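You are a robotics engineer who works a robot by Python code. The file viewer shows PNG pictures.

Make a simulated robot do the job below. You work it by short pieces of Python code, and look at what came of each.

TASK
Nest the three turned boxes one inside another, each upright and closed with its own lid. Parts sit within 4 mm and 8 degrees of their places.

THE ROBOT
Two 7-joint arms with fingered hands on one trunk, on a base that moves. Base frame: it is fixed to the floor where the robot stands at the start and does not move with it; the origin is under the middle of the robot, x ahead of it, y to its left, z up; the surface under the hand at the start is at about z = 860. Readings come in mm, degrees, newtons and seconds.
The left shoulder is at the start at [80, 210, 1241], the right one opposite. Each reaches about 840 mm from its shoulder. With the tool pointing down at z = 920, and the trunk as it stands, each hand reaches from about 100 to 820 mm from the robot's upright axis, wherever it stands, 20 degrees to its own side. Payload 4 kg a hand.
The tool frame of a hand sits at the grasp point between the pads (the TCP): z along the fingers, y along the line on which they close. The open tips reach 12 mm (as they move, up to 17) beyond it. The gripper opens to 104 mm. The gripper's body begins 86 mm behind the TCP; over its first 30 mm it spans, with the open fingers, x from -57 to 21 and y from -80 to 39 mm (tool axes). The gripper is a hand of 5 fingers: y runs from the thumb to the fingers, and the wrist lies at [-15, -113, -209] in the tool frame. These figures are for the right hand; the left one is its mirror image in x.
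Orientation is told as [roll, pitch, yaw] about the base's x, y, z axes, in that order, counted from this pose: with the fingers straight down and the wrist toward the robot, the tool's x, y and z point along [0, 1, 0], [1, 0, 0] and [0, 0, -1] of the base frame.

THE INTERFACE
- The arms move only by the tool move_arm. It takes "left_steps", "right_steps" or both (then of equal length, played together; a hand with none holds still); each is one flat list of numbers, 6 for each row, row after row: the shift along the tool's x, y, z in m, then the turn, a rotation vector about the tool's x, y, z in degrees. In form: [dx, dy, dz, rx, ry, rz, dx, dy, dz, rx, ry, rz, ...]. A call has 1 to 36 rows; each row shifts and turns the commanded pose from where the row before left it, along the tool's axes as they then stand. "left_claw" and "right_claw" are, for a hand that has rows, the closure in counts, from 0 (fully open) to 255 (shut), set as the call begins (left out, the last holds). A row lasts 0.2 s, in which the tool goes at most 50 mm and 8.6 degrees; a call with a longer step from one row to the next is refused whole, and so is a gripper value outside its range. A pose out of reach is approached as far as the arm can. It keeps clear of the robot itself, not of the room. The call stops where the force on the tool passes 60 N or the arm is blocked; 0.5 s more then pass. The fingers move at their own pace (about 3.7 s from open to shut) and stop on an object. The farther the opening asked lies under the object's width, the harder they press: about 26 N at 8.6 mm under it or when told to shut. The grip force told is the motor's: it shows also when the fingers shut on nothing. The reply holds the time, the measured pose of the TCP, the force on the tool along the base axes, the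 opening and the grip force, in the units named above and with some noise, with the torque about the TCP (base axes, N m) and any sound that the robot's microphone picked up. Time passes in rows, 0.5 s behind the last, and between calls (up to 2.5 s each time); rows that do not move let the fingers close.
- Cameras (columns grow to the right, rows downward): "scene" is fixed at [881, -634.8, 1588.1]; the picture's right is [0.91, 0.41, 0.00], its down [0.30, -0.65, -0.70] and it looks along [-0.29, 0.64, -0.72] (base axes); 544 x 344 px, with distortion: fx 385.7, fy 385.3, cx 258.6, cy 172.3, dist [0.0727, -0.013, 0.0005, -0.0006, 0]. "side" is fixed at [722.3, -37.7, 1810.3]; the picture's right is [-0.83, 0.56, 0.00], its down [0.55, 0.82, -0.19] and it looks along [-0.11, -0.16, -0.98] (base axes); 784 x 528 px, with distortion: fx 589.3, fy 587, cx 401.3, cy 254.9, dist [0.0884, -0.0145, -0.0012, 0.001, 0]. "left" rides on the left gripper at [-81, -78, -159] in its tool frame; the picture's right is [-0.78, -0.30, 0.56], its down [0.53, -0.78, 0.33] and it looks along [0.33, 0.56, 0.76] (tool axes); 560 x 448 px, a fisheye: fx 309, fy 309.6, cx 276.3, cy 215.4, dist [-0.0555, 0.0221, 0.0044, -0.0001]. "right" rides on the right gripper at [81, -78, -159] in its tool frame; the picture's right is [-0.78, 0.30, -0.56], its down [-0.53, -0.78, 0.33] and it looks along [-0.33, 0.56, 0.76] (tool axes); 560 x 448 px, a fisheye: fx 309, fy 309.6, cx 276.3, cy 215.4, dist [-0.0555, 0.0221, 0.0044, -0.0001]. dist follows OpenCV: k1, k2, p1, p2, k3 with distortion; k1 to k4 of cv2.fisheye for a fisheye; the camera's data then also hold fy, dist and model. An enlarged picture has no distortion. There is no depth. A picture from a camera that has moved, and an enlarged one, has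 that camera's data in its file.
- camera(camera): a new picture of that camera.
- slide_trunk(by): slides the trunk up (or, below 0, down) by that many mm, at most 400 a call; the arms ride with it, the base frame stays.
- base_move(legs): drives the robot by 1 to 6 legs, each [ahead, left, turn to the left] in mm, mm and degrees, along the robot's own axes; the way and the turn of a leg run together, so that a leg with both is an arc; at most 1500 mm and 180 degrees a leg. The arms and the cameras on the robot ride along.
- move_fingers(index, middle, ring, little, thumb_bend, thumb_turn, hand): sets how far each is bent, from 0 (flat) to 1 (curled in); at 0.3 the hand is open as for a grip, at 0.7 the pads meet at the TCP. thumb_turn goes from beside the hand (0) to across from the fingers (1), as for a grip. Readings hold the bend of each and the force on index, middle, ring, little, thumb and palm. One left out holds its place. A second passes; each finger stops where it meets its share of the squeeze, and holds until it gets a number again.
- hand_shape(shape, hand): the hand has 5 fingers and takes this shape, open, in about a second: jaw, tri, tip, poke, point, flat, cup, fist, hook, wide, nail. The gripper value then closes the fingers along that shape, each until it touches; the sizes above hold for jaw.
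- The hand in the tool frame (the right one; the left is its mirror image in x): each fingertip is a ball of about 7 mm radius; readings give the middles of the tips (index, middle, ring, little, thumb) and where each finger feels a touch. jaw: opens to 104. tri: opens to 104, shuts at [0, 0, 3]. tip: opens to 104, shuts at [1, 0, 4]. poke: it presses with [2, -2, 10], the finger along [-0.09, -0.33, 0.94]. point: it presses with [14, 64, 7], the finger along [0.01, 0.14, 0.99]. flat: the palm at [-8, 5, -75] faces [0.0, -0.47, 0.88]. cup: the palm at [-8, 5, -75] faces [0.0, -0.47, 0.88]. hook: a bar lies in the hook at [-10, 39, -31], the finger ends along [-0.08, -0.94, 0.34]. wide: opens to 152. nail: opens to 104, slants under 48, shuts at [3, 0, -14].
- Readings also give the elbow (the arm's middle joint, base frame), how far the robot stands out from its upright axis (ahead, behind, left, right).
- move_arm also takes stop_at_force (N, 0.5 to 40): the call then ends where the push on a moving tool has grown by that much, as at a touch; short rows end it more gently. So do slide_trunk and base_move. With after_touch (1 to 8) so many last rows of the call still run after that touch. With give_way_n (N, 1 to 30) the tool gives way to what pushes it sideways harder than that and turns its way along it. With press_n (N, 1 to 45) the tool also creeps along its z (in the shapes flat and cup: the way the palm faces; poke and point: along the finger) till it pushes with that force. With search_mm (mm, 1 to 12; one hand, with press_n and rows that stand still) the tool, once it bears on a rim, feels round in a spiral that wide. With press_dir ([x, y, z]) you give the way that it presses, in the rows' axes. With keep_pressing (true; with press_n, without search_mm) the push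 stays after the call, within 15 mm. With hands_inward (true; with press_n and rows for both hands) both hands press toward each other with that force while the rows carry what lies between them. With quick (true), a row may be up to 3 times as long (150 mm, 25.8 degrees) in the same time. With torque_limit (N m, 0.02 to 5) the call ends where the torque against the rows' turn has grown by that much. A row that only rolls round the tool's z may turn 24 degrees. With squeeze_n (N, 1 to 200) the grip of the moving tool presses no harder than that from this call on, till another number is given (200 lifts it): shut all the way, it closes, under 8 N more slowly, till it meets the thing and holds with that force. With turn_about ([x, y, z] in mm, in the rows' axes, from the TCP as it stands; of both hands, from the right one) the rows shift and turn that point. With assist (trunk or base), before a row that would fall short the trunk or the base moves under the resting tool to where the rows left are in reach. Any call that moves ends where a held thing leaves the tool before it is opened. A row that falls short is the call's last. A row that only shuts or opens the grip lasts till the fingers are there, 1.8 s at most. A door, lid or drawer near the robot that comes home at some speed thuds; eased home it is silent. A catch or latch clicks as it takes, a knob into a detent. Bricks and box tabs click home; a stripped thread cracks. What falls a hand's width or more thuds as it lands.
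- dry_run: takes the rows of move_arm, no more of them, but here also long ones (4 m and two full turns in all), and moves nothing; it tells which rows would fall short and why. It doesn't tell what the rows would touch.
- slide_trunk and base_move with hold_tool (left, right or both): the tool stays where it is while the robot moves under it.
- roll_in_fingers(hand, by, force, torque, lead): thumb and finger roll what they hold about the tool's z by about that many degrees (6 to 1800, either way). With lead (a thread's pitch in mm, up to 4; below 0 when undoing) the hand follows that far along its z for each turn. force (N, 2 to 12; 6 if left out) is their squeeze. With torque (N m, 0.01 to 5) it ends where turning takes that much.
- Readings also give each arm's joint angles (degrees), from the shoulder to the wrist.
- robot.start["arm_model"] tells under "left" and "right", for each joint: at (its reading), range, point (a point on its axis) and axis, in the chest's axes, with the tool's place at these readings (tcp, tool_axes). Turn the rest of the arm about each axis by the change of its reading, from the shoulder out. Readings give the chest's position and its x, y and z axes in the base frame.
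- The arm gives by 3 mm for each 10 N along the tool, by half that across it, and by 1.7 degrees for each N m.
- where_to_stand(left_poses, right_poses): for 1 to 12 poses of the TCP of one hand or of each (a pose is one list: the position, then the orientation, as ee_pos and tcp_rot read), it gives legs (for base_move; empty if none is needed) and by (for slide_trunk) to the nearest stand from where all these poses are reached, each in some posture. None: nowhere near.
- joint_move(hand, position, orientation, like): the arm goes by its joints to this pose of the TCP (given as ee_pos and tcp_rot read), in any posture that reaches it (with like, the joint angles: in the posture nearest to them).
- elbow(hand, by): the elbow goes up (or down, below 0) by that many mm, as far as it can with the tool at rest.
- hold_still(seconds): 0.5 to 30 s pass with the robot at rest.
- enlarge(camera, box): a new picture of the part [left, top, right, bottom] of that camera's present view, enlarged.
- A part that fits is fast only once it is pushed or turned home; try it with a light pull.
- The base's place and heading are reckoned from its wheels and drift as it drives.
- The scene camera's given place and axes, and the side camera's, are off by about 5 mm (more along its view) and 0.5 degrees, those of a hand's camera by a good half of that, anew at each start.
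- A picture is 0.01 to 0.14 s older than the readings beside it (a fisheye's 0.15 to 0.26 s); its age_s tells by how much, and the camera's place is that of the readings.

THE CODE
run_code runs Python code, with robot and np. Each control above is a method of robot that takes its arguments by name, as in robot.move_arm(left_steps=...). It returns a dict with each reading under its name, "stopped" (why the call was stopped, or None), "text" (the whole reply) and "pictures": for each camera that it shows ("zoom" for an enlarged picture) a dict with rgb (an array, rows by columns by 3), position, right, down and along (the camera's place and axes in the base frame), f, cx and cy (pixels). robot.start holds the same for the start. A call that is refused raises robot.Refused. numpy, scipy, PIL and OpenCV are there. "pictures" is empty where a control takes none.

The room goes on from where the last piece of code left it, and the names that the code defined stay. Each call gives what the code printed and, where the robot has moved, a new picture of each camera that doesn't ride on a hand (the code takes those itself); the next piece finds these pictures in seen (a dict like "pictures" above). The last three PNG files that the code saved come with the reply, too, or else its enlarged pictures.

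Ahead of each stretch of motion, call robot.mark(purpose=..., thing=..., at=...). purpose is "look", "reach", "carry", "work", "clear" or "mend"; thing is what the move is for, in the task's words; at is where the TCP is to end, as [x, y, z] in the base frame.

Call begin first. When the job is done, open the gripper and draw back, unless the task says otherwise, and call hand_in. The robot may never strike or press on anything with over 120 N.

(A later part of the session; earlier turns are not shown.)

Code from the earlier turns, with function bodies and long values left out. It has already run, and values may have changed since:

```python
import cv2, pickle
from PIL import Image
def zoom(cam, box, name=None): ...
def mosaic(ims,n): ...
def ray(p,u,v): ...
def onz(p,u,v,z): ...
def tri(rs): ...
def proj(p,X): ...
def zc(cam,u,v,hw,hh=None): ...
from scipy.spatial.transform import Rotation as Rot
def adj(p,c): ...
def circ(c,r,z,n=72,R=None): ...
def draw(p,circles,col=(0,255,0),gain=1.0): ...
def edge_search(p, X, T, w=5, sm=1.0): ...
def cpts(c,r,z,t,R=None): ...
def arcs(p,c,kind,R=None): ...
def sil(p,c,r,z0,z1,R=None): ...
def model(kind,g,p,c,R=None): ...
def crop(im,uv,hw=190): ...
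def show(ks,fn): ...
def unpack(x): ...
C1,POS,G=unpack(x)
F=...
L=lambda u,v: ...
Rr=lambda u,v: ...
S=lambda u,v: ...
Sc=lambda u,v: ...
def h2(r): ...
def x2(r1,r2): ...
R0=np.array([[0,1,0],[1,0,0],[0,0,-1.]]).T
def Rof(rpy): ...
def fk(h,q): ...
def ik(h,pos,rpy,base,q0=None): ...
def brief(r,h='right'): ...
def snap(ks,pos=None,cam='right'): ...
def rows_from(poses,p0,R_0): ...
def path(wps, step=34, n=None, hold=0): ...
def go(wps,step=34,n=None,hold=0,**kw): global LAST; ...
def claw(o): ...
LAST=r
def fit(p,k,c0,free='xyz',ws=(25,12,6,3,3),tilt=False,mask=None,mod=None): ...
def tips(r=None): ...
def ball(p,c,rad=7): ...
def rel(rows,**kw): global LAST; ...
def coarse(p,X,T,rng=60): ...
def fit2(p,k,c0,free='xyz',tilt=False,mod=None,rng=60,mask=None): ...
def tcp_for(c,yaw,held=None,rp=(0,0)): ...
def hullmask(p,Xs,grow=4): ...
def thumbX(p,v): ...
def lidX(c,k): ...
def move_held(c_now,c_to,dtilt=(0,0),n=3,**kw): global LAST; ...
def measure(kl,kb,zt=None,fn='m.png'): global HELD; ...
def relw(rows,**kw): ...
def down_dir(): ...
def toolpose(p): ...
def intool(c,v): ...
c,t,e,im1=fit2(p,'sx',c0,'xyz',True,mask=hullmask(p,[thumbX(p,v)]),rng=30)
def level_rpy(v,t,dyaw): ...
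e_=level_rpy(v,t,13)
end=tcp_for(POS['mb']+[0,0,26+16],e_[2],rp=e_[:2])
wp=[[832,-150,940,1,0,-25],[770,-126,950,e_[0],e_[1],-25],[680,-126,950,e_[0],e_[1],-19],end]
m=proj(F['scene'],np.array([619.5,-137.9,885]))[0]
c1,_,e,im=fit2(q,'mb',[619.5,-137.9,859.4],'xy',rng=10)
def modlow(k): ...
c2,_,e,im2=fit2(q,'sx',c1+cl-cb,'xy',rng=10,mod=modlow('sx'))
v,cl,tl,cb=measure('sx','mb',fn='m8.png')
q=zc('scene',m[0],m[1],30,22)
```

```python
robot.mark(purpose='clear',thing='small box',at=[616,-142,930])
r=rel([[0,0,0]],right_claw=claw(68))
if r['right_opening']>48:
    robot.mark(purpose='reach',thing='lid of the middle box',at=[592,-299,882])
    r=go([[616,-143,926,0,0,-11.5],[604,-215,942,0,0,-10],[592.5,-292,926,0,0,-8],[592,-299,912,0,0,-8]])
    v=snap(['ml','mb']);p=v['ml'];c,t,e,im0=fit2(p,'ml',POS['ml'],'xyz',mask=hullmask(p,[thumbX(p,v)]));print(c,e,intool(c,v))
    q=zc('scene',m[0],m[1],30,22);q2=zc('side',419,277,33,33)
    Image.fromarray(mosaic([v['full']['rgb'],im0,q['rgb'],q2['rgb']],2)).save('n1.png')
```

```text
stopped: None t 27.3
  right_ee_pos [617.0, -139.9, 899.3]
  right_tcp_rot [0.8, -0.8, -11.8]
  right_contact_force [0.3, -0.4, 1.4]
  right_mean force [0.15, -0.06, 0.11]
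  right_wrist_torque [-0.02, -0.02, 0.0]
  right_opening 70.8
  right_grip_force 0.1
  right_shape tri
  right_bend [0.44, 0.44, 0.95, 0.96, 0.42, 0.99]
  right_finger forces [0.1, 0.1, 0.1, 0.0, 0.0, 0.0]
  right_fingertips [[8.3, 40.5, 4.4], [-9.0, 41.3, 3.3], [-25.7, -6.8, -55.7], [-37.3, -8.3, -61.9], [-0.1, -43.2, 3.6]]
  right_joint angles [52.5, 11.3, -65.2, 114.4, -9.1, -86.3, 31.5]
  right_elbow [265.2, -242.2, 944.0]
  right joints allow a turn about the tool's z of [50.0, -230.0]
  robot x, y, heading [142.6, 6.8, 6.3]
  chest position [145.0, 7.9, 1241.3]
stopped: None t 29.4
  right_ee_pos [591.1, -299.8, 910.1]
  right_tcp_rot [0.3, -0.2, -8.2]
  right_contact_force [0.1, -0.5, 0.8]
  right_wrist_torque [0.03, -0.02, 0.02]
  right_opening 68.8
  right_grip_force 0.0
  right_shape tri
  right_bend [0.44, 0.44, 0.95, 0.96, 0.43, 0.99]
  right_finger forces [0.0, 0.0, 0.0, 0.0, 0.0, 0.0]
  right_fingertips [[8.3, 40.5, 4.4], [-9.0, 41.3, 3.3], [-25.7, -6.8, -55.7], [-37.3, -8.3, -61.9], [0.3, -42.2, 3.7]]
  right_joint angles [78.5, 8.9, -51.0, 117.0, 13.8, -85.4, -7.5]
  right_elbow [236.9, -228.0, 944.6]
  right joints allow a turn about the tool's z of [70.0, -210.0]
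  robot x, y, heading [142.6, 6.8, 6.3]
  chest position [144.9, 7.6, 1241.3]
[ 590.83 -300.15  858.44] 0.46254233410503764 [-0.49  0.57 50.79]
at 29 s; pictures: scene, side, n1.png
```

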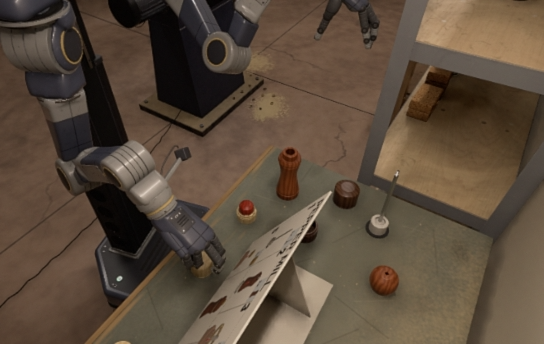

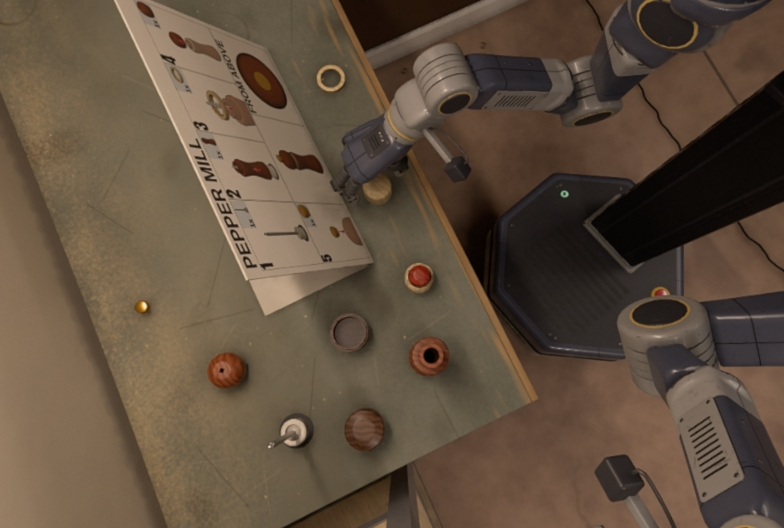

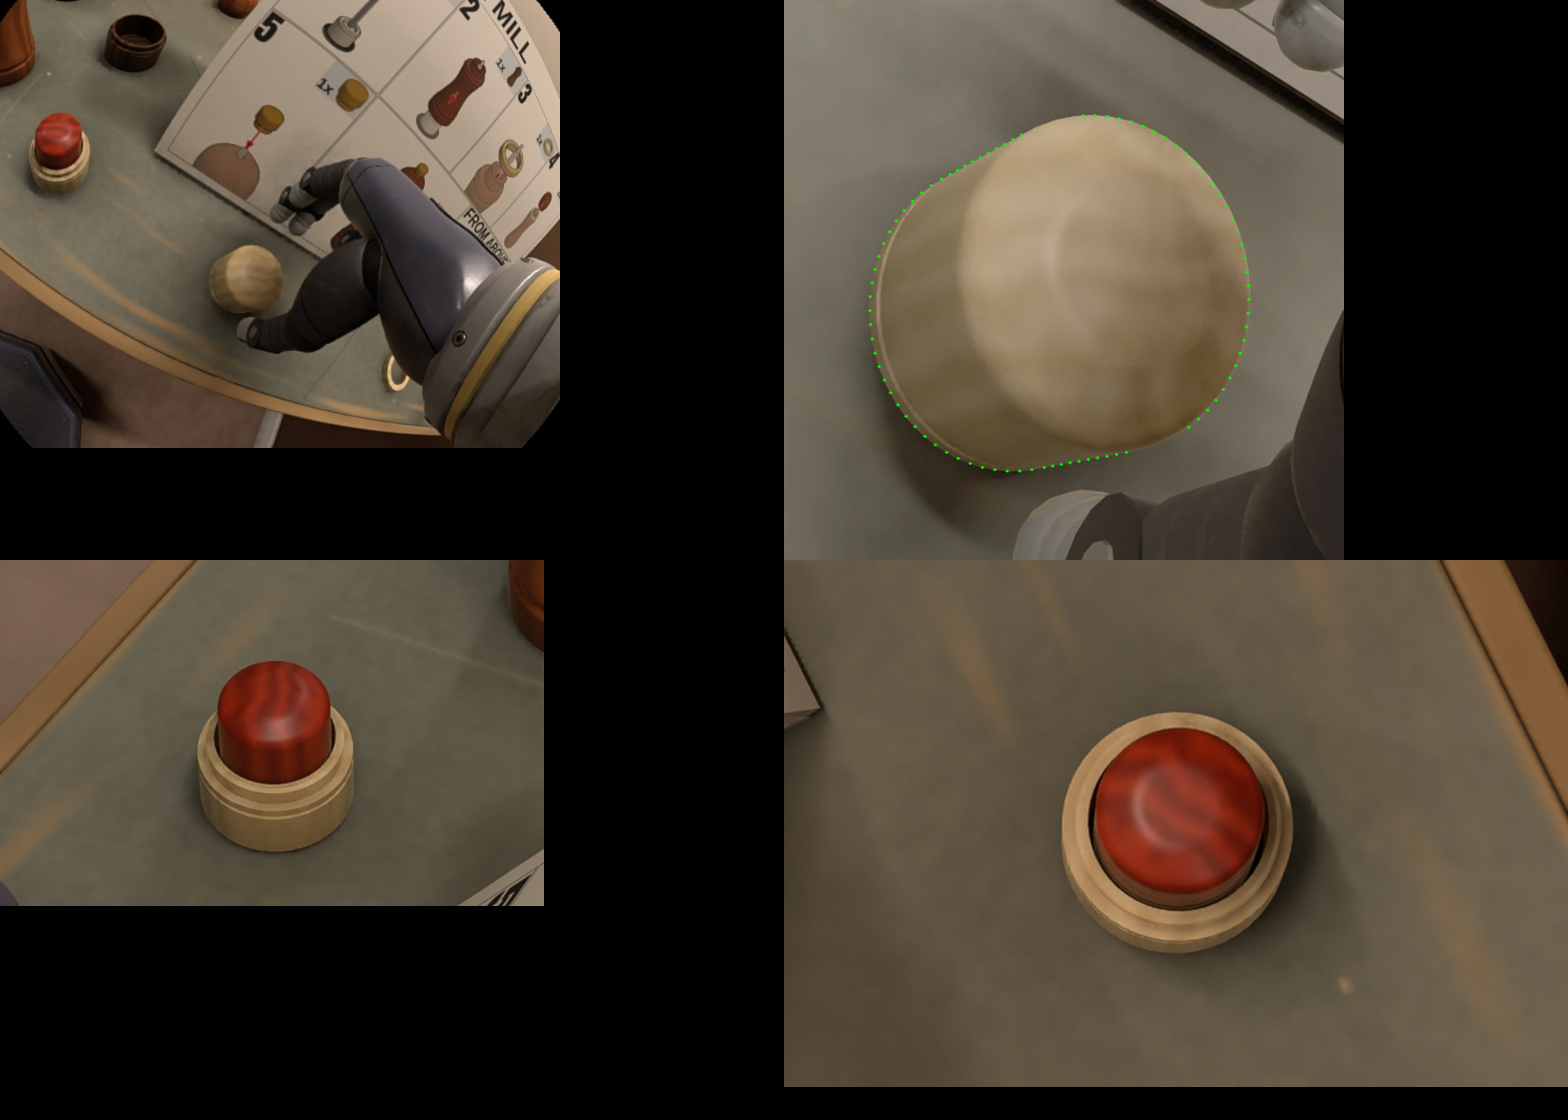

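```python
r=relw([[0,-.3,-7],[0,-.3,-11],[0,-.2,-8],[0,0,-2.5]])
r=rel([[0,0,0]]*8,right_claw=255)
HELD=np.array([0.5,0,22.])
def held_fit(k,tilt=True,rng=45):
    c0=np.array(LAST['right_ee_pos'])+Rof(LAST['right_tcp_rot'])@HELD
    v=snap([k],{k:c0});p=v[k];c,t,e,im=fit2(p,k,c0,'xyz',tilt,mask=hullmask(p,[thumbX(p,v)]),rng=rng);print(k,c,t,round(e,2),intool(c,v))
    return v,c,t,im
v,c,t,im=held_fit('ml');Image.fromarray(mosaic([v['full']['rgb'],im],2)).save('n2.png')
```

```text
stopped: None t 30.5
  right_ee_pos [590.9, -299.3, 880.7]
  right_tcp_rot [0.3, -0.1, -8.2]
  right_contact_force [-0.7, 0.1, -0.6]
  right_wrist_torque [0.03, 0.01, -0.01]
  right_opening 68.8
  right_grip_force 0.1
  right_shape tri
  right_bend [0.44, 0.44, 0.95, 0.96, 0.43, 0.99]
  right_finger forces [0.1, 0.0, 0.1, 0.1, 0.1, 0.1]
  right_fingertips [[8.3, 40.5, 4.4], [-9.0, 41.3, 3.3], [-25.7, -6.8, -55.7], [-37.3, -8.3, -61.9], [0.3, -42.2, 3.7]]
  right_joint angles [80.0, 3.4, -50.2, 114.0, 11.7, -79.9, -12.7]
  right_elbow [232.7, -201.0, 939.8]
  right joints allow a turn about the tool's z of [80.0, -210.0]
  robot x, y, heading [142.6, 6.8, 6.3]
  chest position [144.8, 7.7, 1241.3]
stopped: None t 33.5
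  right_ee_pos [591.0, -299.4, 881.0]
  right_tcp_rot [0.2, -0.2, -8.2]
  right_contact_force [0.0, -0.5, 0.5]
  right_mean force [0.0, -0.09, 0.02]
  right_wrist_torque [-0.02, 0.0, 0.0]
  right_opening 33.8
  right_grip_force 26.2
  right_shape tri
  right_bend [0.56, 0.57, 1.0, 1.0, 0.55, 1.0]
  right_finger forces [13.4, 11.7, 0.0, 0.0, 26.2, 0.1]
  right_fingertips [[8.0, 25.3, 4.0], [-9.5, 23.7, 3.9], [-24.9, -4.9, -65.4], [-36.6, -6.0, -71.4], [0.4, -27.0, 3.0]]
  right_touch [[6.6, 22.2, 3.3], [-8.4, 20.4, 3.6], None, None, [-0.2, -22.8, 2.6]]
  right_joint angles [79.9, 3.4, -50.2, 114.0, 11.7, -79.9, -12.7]
  right_elbow [232.7, -201.0, 939.8]
  right joints allow a turn about the tool's z of [80.0, -210.0]
  robot x, y, heading [142.6, 6.8, 6.3]
  chest position [144.9, 7.7, 1241.3]
ml [ 591.97 -299.8   861.36] [-1.7  -1.36] 0.08 [ 0.88  1.8  19.81]
at 34 s; pictures: scene, side, n2.png
```

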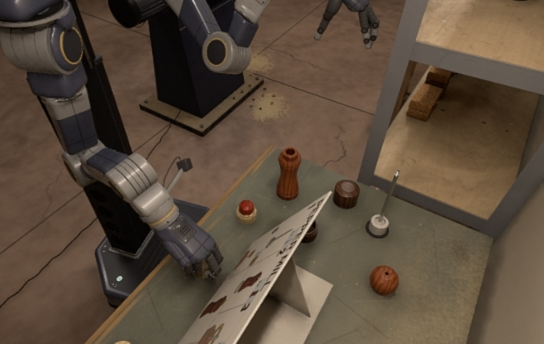

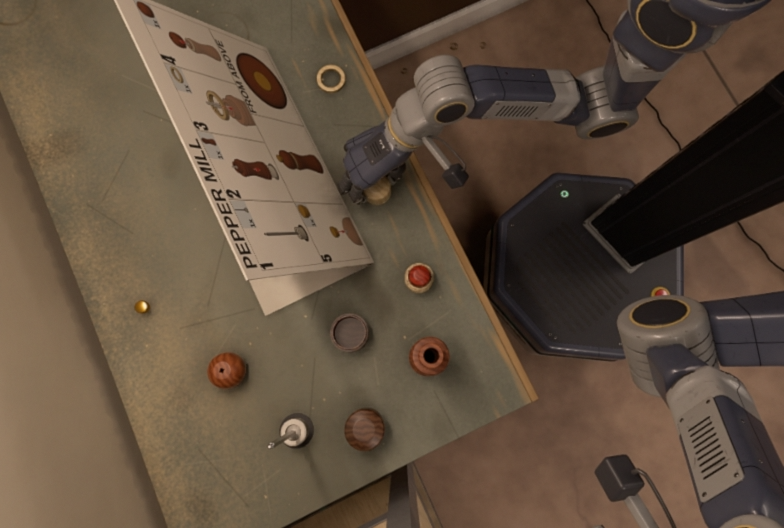

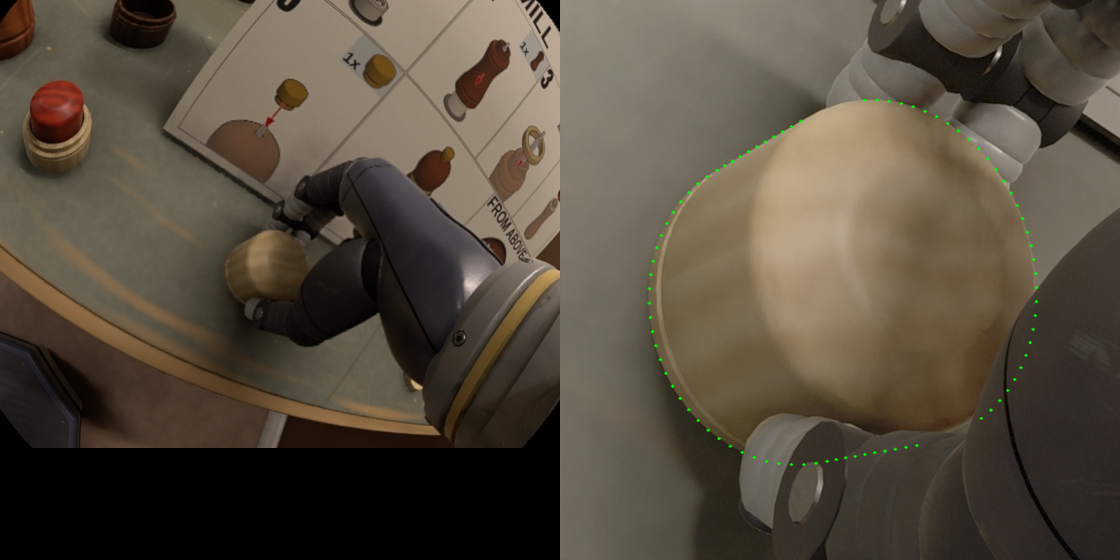

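```python
HELD=intool(c,v);e_=level_rpy(v,t+[.6,.4],-3);POS['mb']=np.array([617.3,-138.9,859.7])
end=tcp_for(POS['mb']+[0,0,56],e_[2],rp=e_[:2]);print(end)
robot.mark(purpose='carry',thing='lid of the middle box',at=[616,-139,907])
r=go([[592,-290,918,0,0,-8.5],[603,-215,946,e_[0],e_[1],-10],[613,-155,945,e_[0],e_[1],e_[2]],end])
v,cl,tl,cb=measure('ml','mb',fn='n3.png')
```

```text
[np.float64(615.6366487578586), np.float64(-139.8873093543518), np.float64(935.5189930443722), np.float64(1.195286916672056), np.float64(1.0253140594657186), np.float64(-11.153105852434232)]
stopped: None t 35.6
  right_ee_pos [614.9, -139.6, 933.4]
  right_tcp_rot [1.3, 1.2, -10.7]
  right_contact_force [0.2, -0.9, -0.3]
  right_wrist_torque [0.01, 0.01, -0.03]
  right_opening 33.8
  right_grip_force 25.8
  right_shape tri
  right_bend [0.56, 0.57, 1.0, 1.0, 0.55, 1.0]
  right_finger forces [13.3, 11.7, 0.1, 0.0, 25.6, 0.1]
  right_fingertips [[8.0, 25.3, 4.0], [-9.5, 23.7, 3.9], [-25.6, -3.7, -64.5], [-36.6, -6.0, -71.4], [0.4, -27.0, 3.0]]
  right_touch [[7.1, 22.8, 4.2], [-8.7, 19.8, 4.0], None, None, [-0.5, -23.8, 3.1]]
  right_joint angles [47.7, 21.1, -61.7, 117.2, 0.0, -96.2, 34.9]
  right_elbow [307.9, -273.2, 958.0]
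  right joints allow a turn about the tool's z of [30.0, -230.0]
  robot x, y, heading [142.6, 6.8, 6.3]
  chest position [145.0, 7.8, 1241.5]
lid [ 616.51 -139.38  915.79] [0.7  0.84] 0.17 [ 0.98  1.66 20.07]
base [ 617.26 -138.3   860.44] 0.23 [ 1.    3.38 75.41] base-lid [  0.75   1.09 -55.35]
at 36 s; pictures: scene, side, n3.png
```

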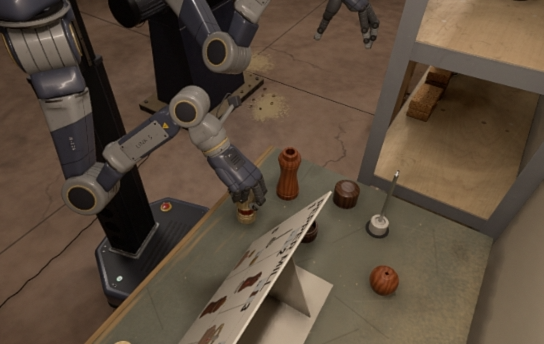

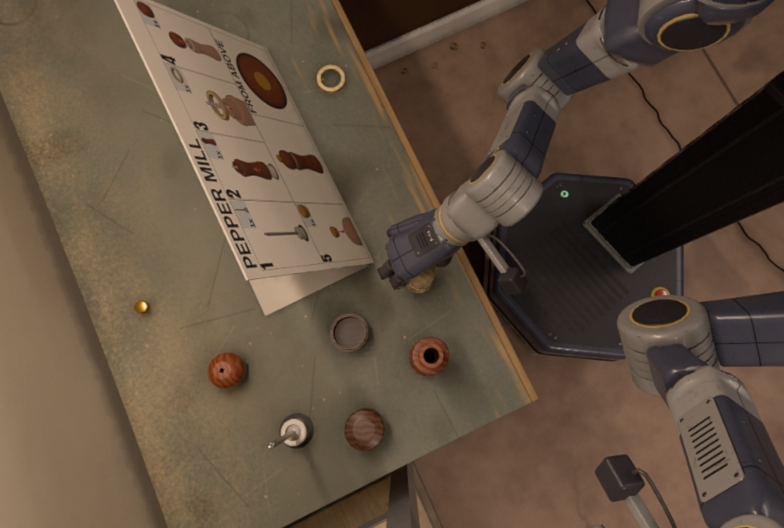

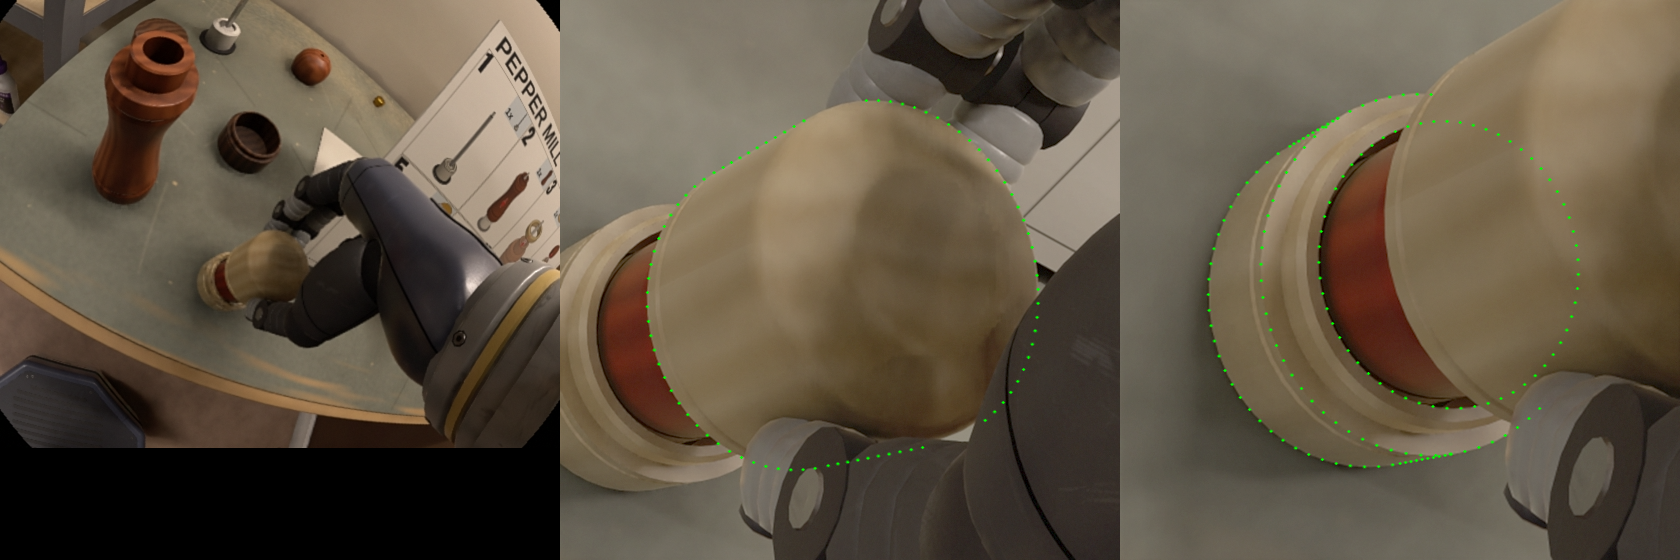

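```python
POS['mb']=cb.copy()
r=move_held(cl,cb+[0,0,26+3.5],(-0.6,-0.6),n=5)
v,cl,tl,cb=measure('ml','mb',fn='n4.png')
q=adj(zc('scene',m[0],m[1],30,22),C1[1])
c1,_,e,im=fit2(q,'mb',[619.5,-137.9,859.4],'xy',rng=6,mod=modlow('mb'));print(c1,e)
im2=draw(q,[modlow('ml')(q,c1+cl-cb,None)[0][::2]],gain=1.4)
Image.fromarray(cv2.resize(mosaic([q['rgb'],im2],2),None,fx=1.5,fy=1.5,interpolation=cv2.INTER_CUBIC)).save('n5.png')
```

```text
stopped: None t 36.9
  right_ee_pos [614.9, -138.8, 909.0]
  right_tcp_rot [0.9, 0.5, -10.8]
  right_contact_force [-0.3, 0.2, 0.2]
  right_wrist_torque [0.0, 0.02, 0.01]
  right_opening 33.3
  right_grip_force 26.1
  right_shape tri
  right_bend [0.56, 0.57, 1.0, 1.0, 0.57, 1.0]
  right_finger forces [13.2, 14.8, 0.0, 0.0, 26.4, 0.0]
  right_fingertips [[9.2, 25.5, 3.9], [-8.2, 23.7, 4.4], [-25.6, -3.7, -64.5], [-36.6, -6.0, -71.4], [-1.2, -28.1, 3.7]]
  right_touch [[6.6, 21.6, 4.3], [-5.1, 21.3, 3.9], None, None, [-0.7, -24.0, 2.7]]
  right_joint angles [50.9, 15.2, -64.3, 115.3, -5.0, -90.2, 32.6]
  right_elbow [280.1, -256.0, 952.4]
  right joints allow a turn about the tool's z of [40.0, -230.0]
  robot x, y, heading [142.6, 6.8, 6.3]
  chest position [145.0, 7.9, 1241.5]
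lid [ 616.74 -137.7   888.32] [0.6  0.39] 0.18 [ 0.98  1.42 20.17]
base [ 617.53 -137.86  857.97] 0.0 [ 0.48  2.54 50.5 ] base-lid [  0.79  -0.16 -30.35]
[ 619.54 -137.7   859.4 ] 0.22875015492668416
at 37 s; pictures: scene, side, n4.png, n5.png
```

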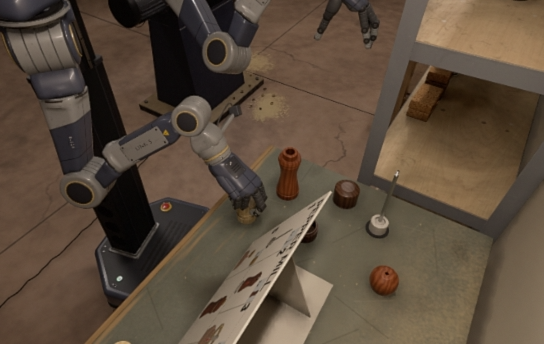

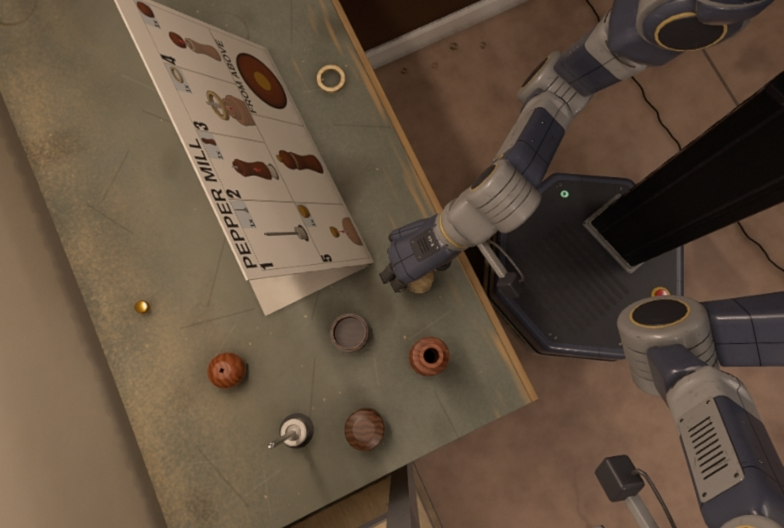

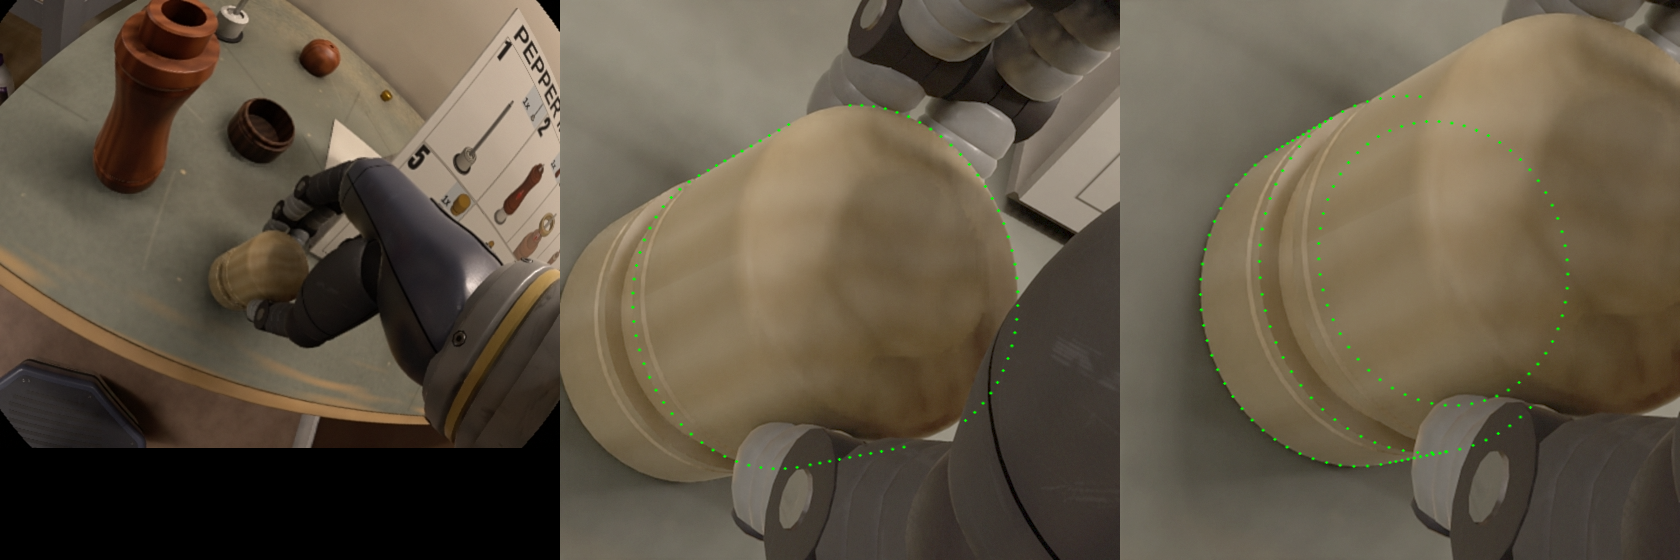

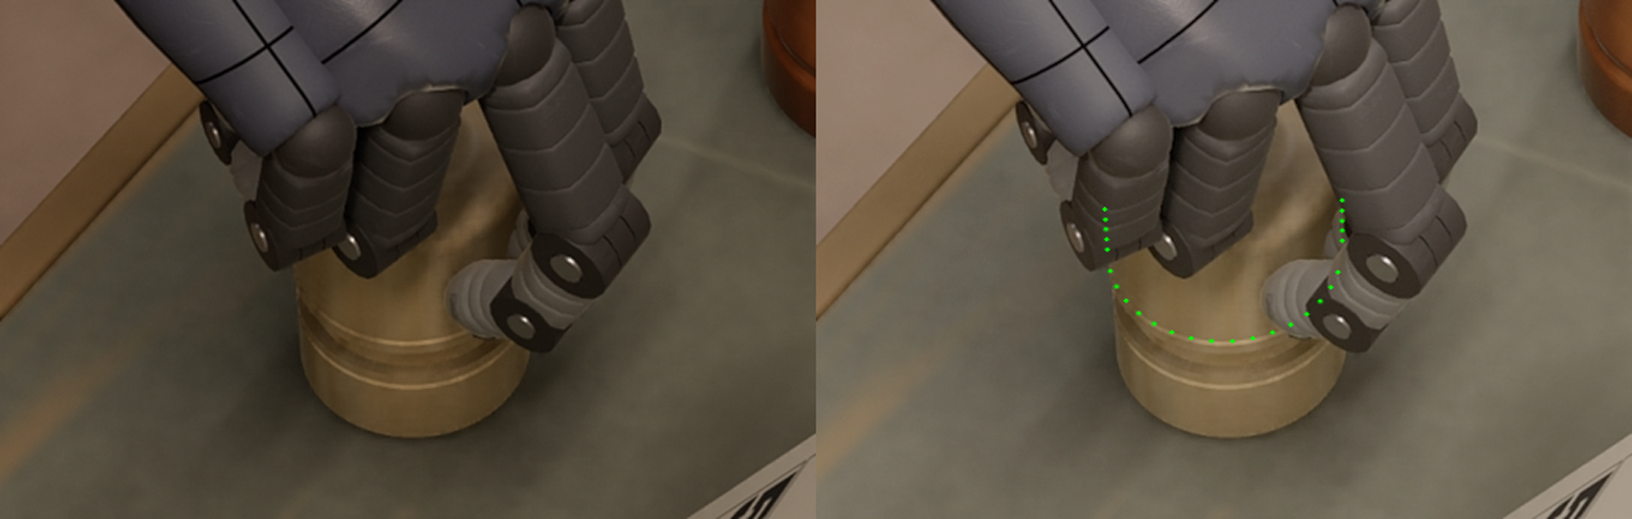

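```python
robot.mark(purpose='work',thing='lid of the middle box',at=[615.3,-138.3,899])
z0=LAST['right_ee_pos'][2]
r=relw([[.4,.5,-1.5],[0,0,-2],[0,0,-2],[0,0,-2],[0,0,-1.5],[0,0,-1.5]],stop_at_force=6)
print('went down',z0-r['right_ee_pos'][2])
v=snap(['mb']);q=zc('scene',m[0],m[1],30,22)
Image.fromarray(mosaic([v['mb']['rgb'],cv2.resize(q['rgb'],None,fx=1.5,fy=1.5,interpolation=cv2.INTER_CUBIC)],2)).save('n6.png')
```

```text
stopped: None t 38.4
  right_ee_pos [615.6, -138.9, 901.8]
  right_tcp_rot [1.1, 0.3, -10.9]
  right_contact_force [-0.1, 0.6, 5.6]
  right_wrist_torque [-0.03, -0.01, -0.02]
  right_opening 33.5
  right_grip_force 25.7
  right_shape tri
  right_bend [0.56, 0.57, 1.0, 1.0, 0.55, 1.0]
  right_finger forces [14.0, 14.3, 0.1, 0.1, 26.4, 0.0]
  right_fingertips [[9.2, 25.5, 3.9], [-8.0, 24.1, 2.8], [-25.6, -3.7, -64.5], [-36.6, -6.0, -71.4], [0.3, -28.3, 3.2]]
  right_touch [[8.1, 20.9, 4.3], [-6.1, 20.3, 3.1], None, None, [-0.1, -23.9, 3.0]]
  right_joint angles [51.8, 13.5, -64.7, 114.5, -6.2, -88.2, 31.8]
  right_elbow [276.0, -246.6, 948.8]
  right joints allow a turn about the tool's z of [40.0, -230.0]
  robot x, y, heading [142.6, 6.8, 6.3]
  chest position [145.2, 8.3, 1242.1]
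went down 7.2000000000000455
at 38 s; pictures: scene, side, n6.png
```

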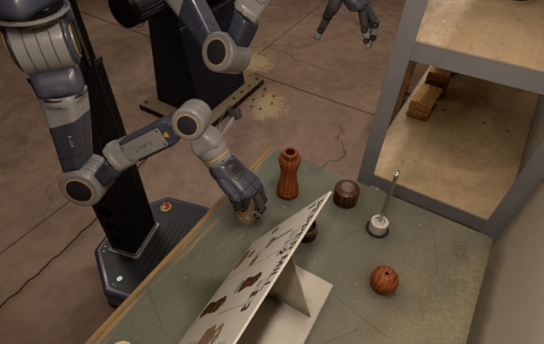

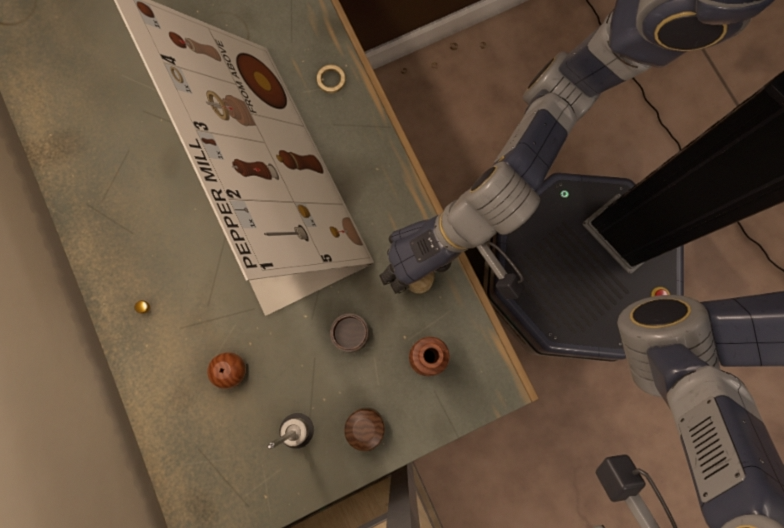

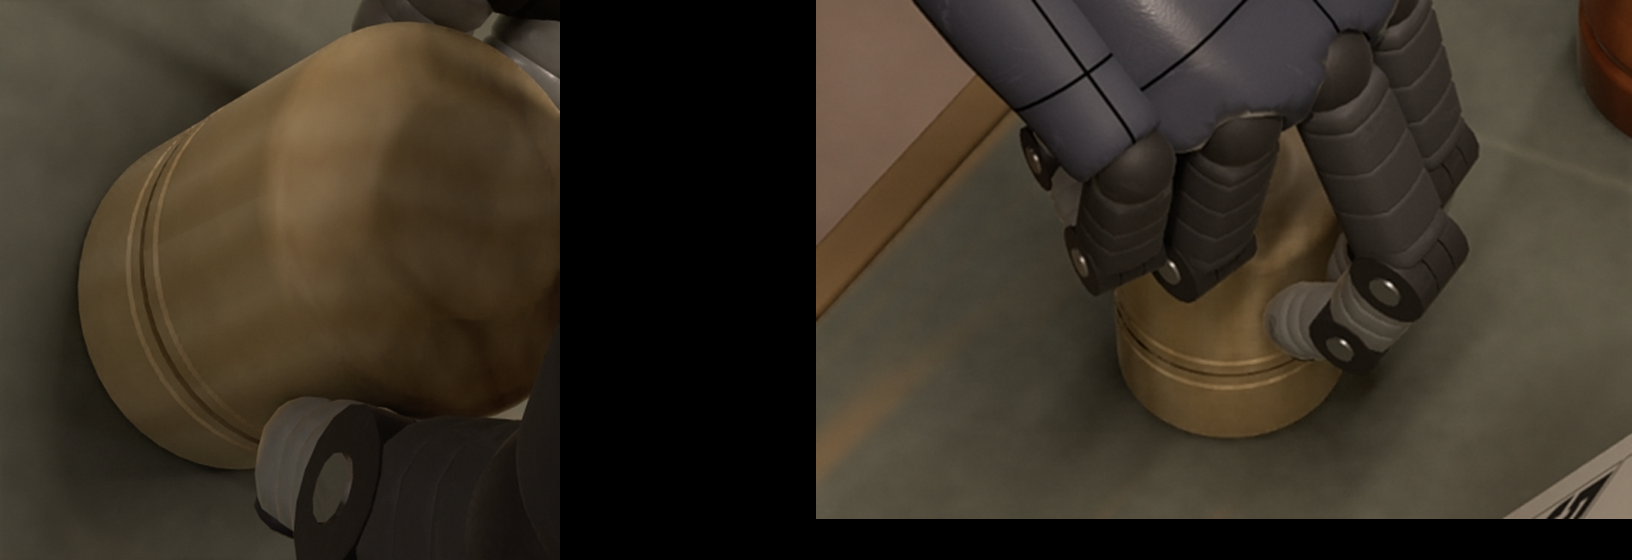

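```python
r=rel([[0,0,0]]*6,press_n=20,press_dir=down_dir())
POS['mx']=POS['mb'].copy()
v=snap(['mx']);p=v['mx'];c,t,e,im0=fit2(p,'mx',POS['mx'],'xyz',True,mask=hullmask(p,[thumbX(p,v)]),rng=30);print('on table',c,t,e,intool(c,v));HELD=intool(c,v)
q=zc('scene',m[0],m[1],30,22)
Image.fromarray(mosaic([im0,cv2.resize(q['rgb'],None,fx=1.5,fy=1.5,interpolation=cv2.INTER_CUBIC)],2)).save('n7.png')
```

```text
stopped: None t 39.8
  right_ee_pos [616.9, -138.5, 900.3]
  right_tcp_rot [1.0, -0.4, -10.9]
  right_contact_force [-0.1, 0.2, 19.0]
  right_mean force [-0.17, 0.17, 16.07]
  right_wrist_torque [0.03, 0.05, 0.04]
  right_opening 34.5
  right_grip_force 26.3
  right_shape tri
  right_bend [0.57, 0.58, 1.0, 1.0, 0.55, 1.0]
  right_finger forces [14.9, 14.5, 0.0, 0.0, 28.1, 0.0]
  right_fingertips [[9.2, 25.5, 3.9], [-8.7, 22.6, 2.4], [-25.6, -3.7, -64.5], [-36.6, -6.0, -71.4], [-0.5, -29.0, 3.7]]
  right_touch [[8.1, 21.6, 4.3], [-6.2, 20.9, 3.5], None, None, [0.8, -24.6, 2.4]]
  right_joint angles [52.4, 12.4, -64.8, 114.1, -7.1, -86.8, 31.1]
  right_elbow [270.6, -246.0, 949.7]
  right joints allow a turn about the tool's z of [50.0, -230.0]
  robot x, y, heading [142.6, 6.8, 6.3]
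  chest position [143.1, 8.9, 1241.6]
  heard snap
on table [ 616.92 -138.39  861.61] [0.16 0.03] 0.19096193240993886 [ 0.96  0.88 38.82]
at 40 s; pictures: scene, side, n7.png
```

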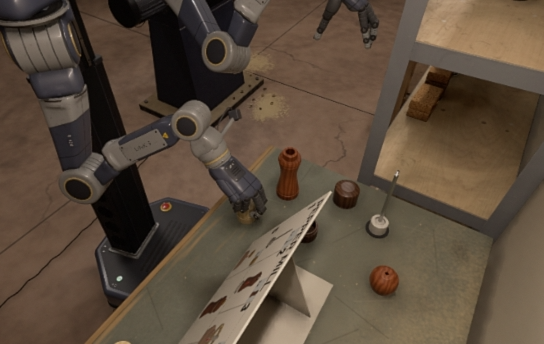

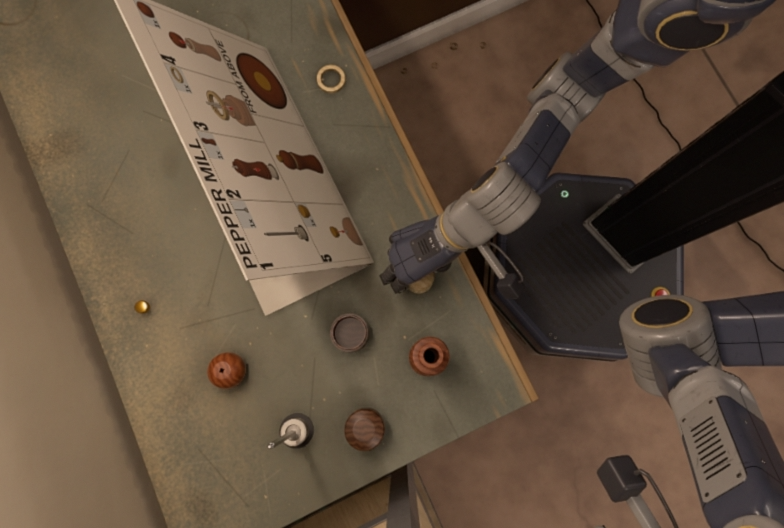

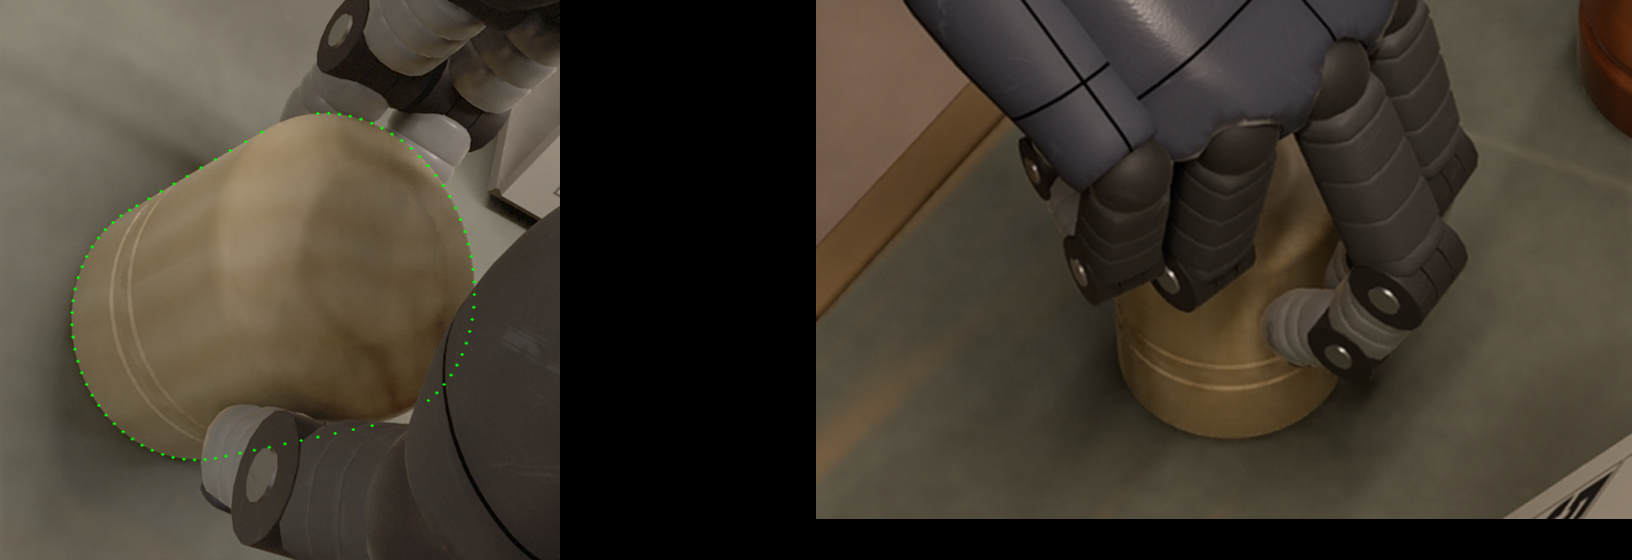

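```python
robot.mark(purpose='carry',thing='middle box',at=[756,-126,904])
r=relw([[0,0,6],[0,0,10],[0,0,11],[0,0,7]])
HELD=HELD+[0,0,1]
v,c,t,im=held_fit('mx',rng=30);q=zc('scene',m[0],m[1],30,22)
Image.fromarray(mosaic([im,cv2.resize(q['rgb'],None,fx=1.5,fy=1.5,interpolation=cv2.INTER_CUBIC)],2)).save('n8.png')
```

```text
stopped: None t 41.1
  right_ee_pos [616.3, -138.8, 925.3]
  right_tcp_rot [0.6, 0.2, -10.9]
  right_contact_force [-0.5, 0.5, -0.2]
  right_wrist_torque [0.02, -0.02, -0.02]
  right_opening 33.8
  right_grip_force 26.0
  right_shape tri
  right_bend [0.56, 0.58, 1.0, 1.0, 0.55, 1.0]
  right_finger forces [13.0, 13.3, 0.1, 0.1, 25.5, 0.0]
  right_fingertips [[9.2, 25.5, 3.9], [-8.0, 23.4, 3.2], [-25.6, -3.7, -64.5], [-36.6, -6.0, -71.4], [-0.5, -29.0, 3.7]]
  right_touch [[8.4, 20.8, 3.9], [-5.6, 19.9, 3.0], None, None, [-0.1, -23.9, 2.3]]
  right_joint angles [48.1, 18.1, -62.4, 116.6, -3.7, -93.5, 33.9]
  right_elbow [296.9, -261.3, 955.8]
  right joints allow a turn about the tool's z of [40.0, -230.0]
  robot x, y, heading [142.6, 6.8, 6.3]
  chest position [145.6, 6.6, 1241.7]
mx [ 618.33 -137.57  885.64] [0.2  0.73] 0.24 [ 1.08  1.07 40.42]
at 41 s; pictures: scene, side, n8.png
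```

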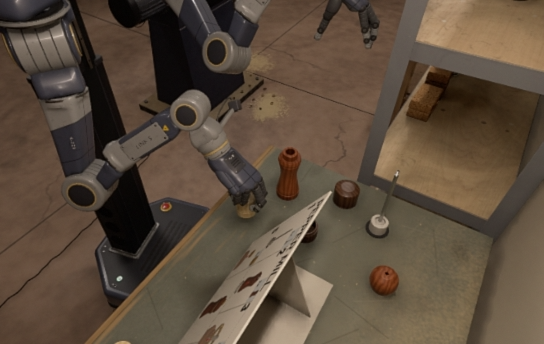

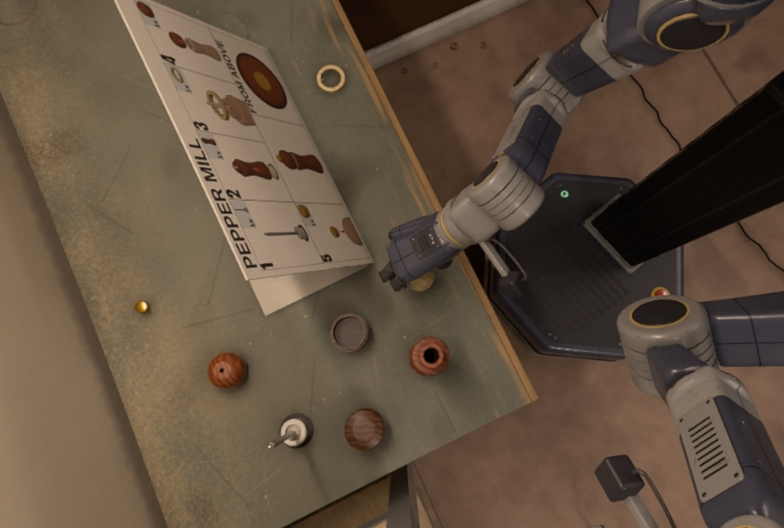

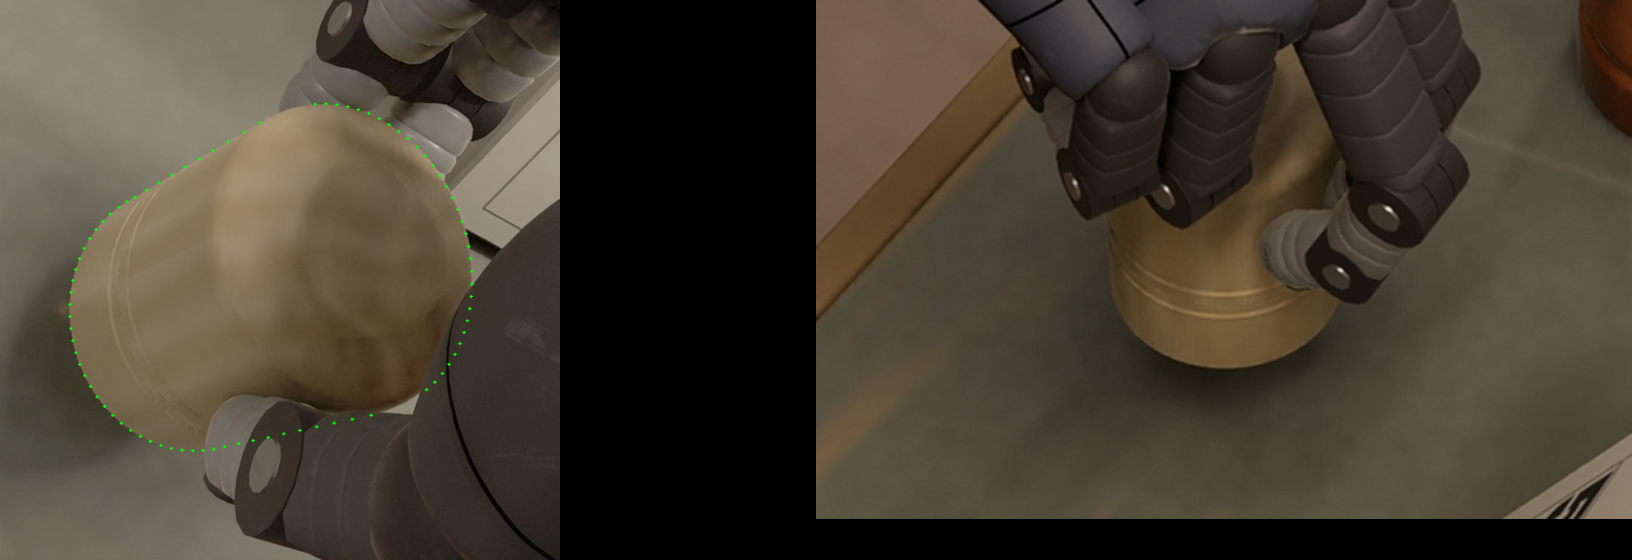

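```python
HELD=intool(c,v);e_=level_rpy(v,t,-4);POS['lb']=np.array([756.5,-125.6,859.7])
end=tcp_for(POS['lb']+[0,0,31.7+10],e_[2],rp=e_[:2]);print(end)
r=go([[660,-130,948,e_[0],e_[1],-13],[735,-126,950,e_[0],e_[1],e_[2]],end])
v,cl,tl,cb=measure('mx','lb',fn='o1.png')
```

```text
[np.float64(754.6978109780306), np.float64(-126.66863638099221), np.float64(941.7935857749362), np.float64(0.5831892054637972), np.float64(-0.569992209657314), np.float64(-14.76967630348877)]
stopped: None t 42.9
  right_ee_pos [755.4, -126.9, 941.8]
  right_tcp_rot [0.7, -0.1, -15.0]
  right_contact_force [-0.5, 0.7, -0.2]
  right_wrist_torque [0.02, -0.04, -0.01]
  right_opening 33.8
  right_grip_force 26.2
  right_shape tri
  right_bend [0.56, 0.58, 1.0, 1.0, 0.55, 1.0]
  right_finger forces [12.9, 13.2, 0.1, 0.0, 25.5, 0.1]
  right_fingertips [[9.2, 25.5, 3.9], [-8.0, 23.4, 3.2], [-25.6, -3.7, -64.5], [-36.6, -6.0, -71.4], [-0.5, -29.0, 3.7]]
  right_touch [[7.7, 21.2, 4.1], [-5.5, 20.2, 2.7], None, None, [-0.9, -23.3, 2.8]]
  right_joint angles [27.9, 44.0, -50.3, 86.7, 8.4, -87.6, 45.4]
  right_elbow [426.6, -281.5, 1017.4]
  right joints allow a turn about the tool's z of [110.0, -140.0]
  robot x, y, heading [142.6, 6.8, 6.3]
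  chest position [145.7, 7.7, 1241.8]
lid [ 756.09 -125.79  902.86] [0.01 0.01] 0.15 [ 1.19  1.16 40.19]
base [ 756.97 -126.37  860.26] 0.25 [ 0.3   2.13 82.79] base-lid [  0.88  -0.58 -42.6 ]
at 43 s; pictures: scene, side, o1.png
```

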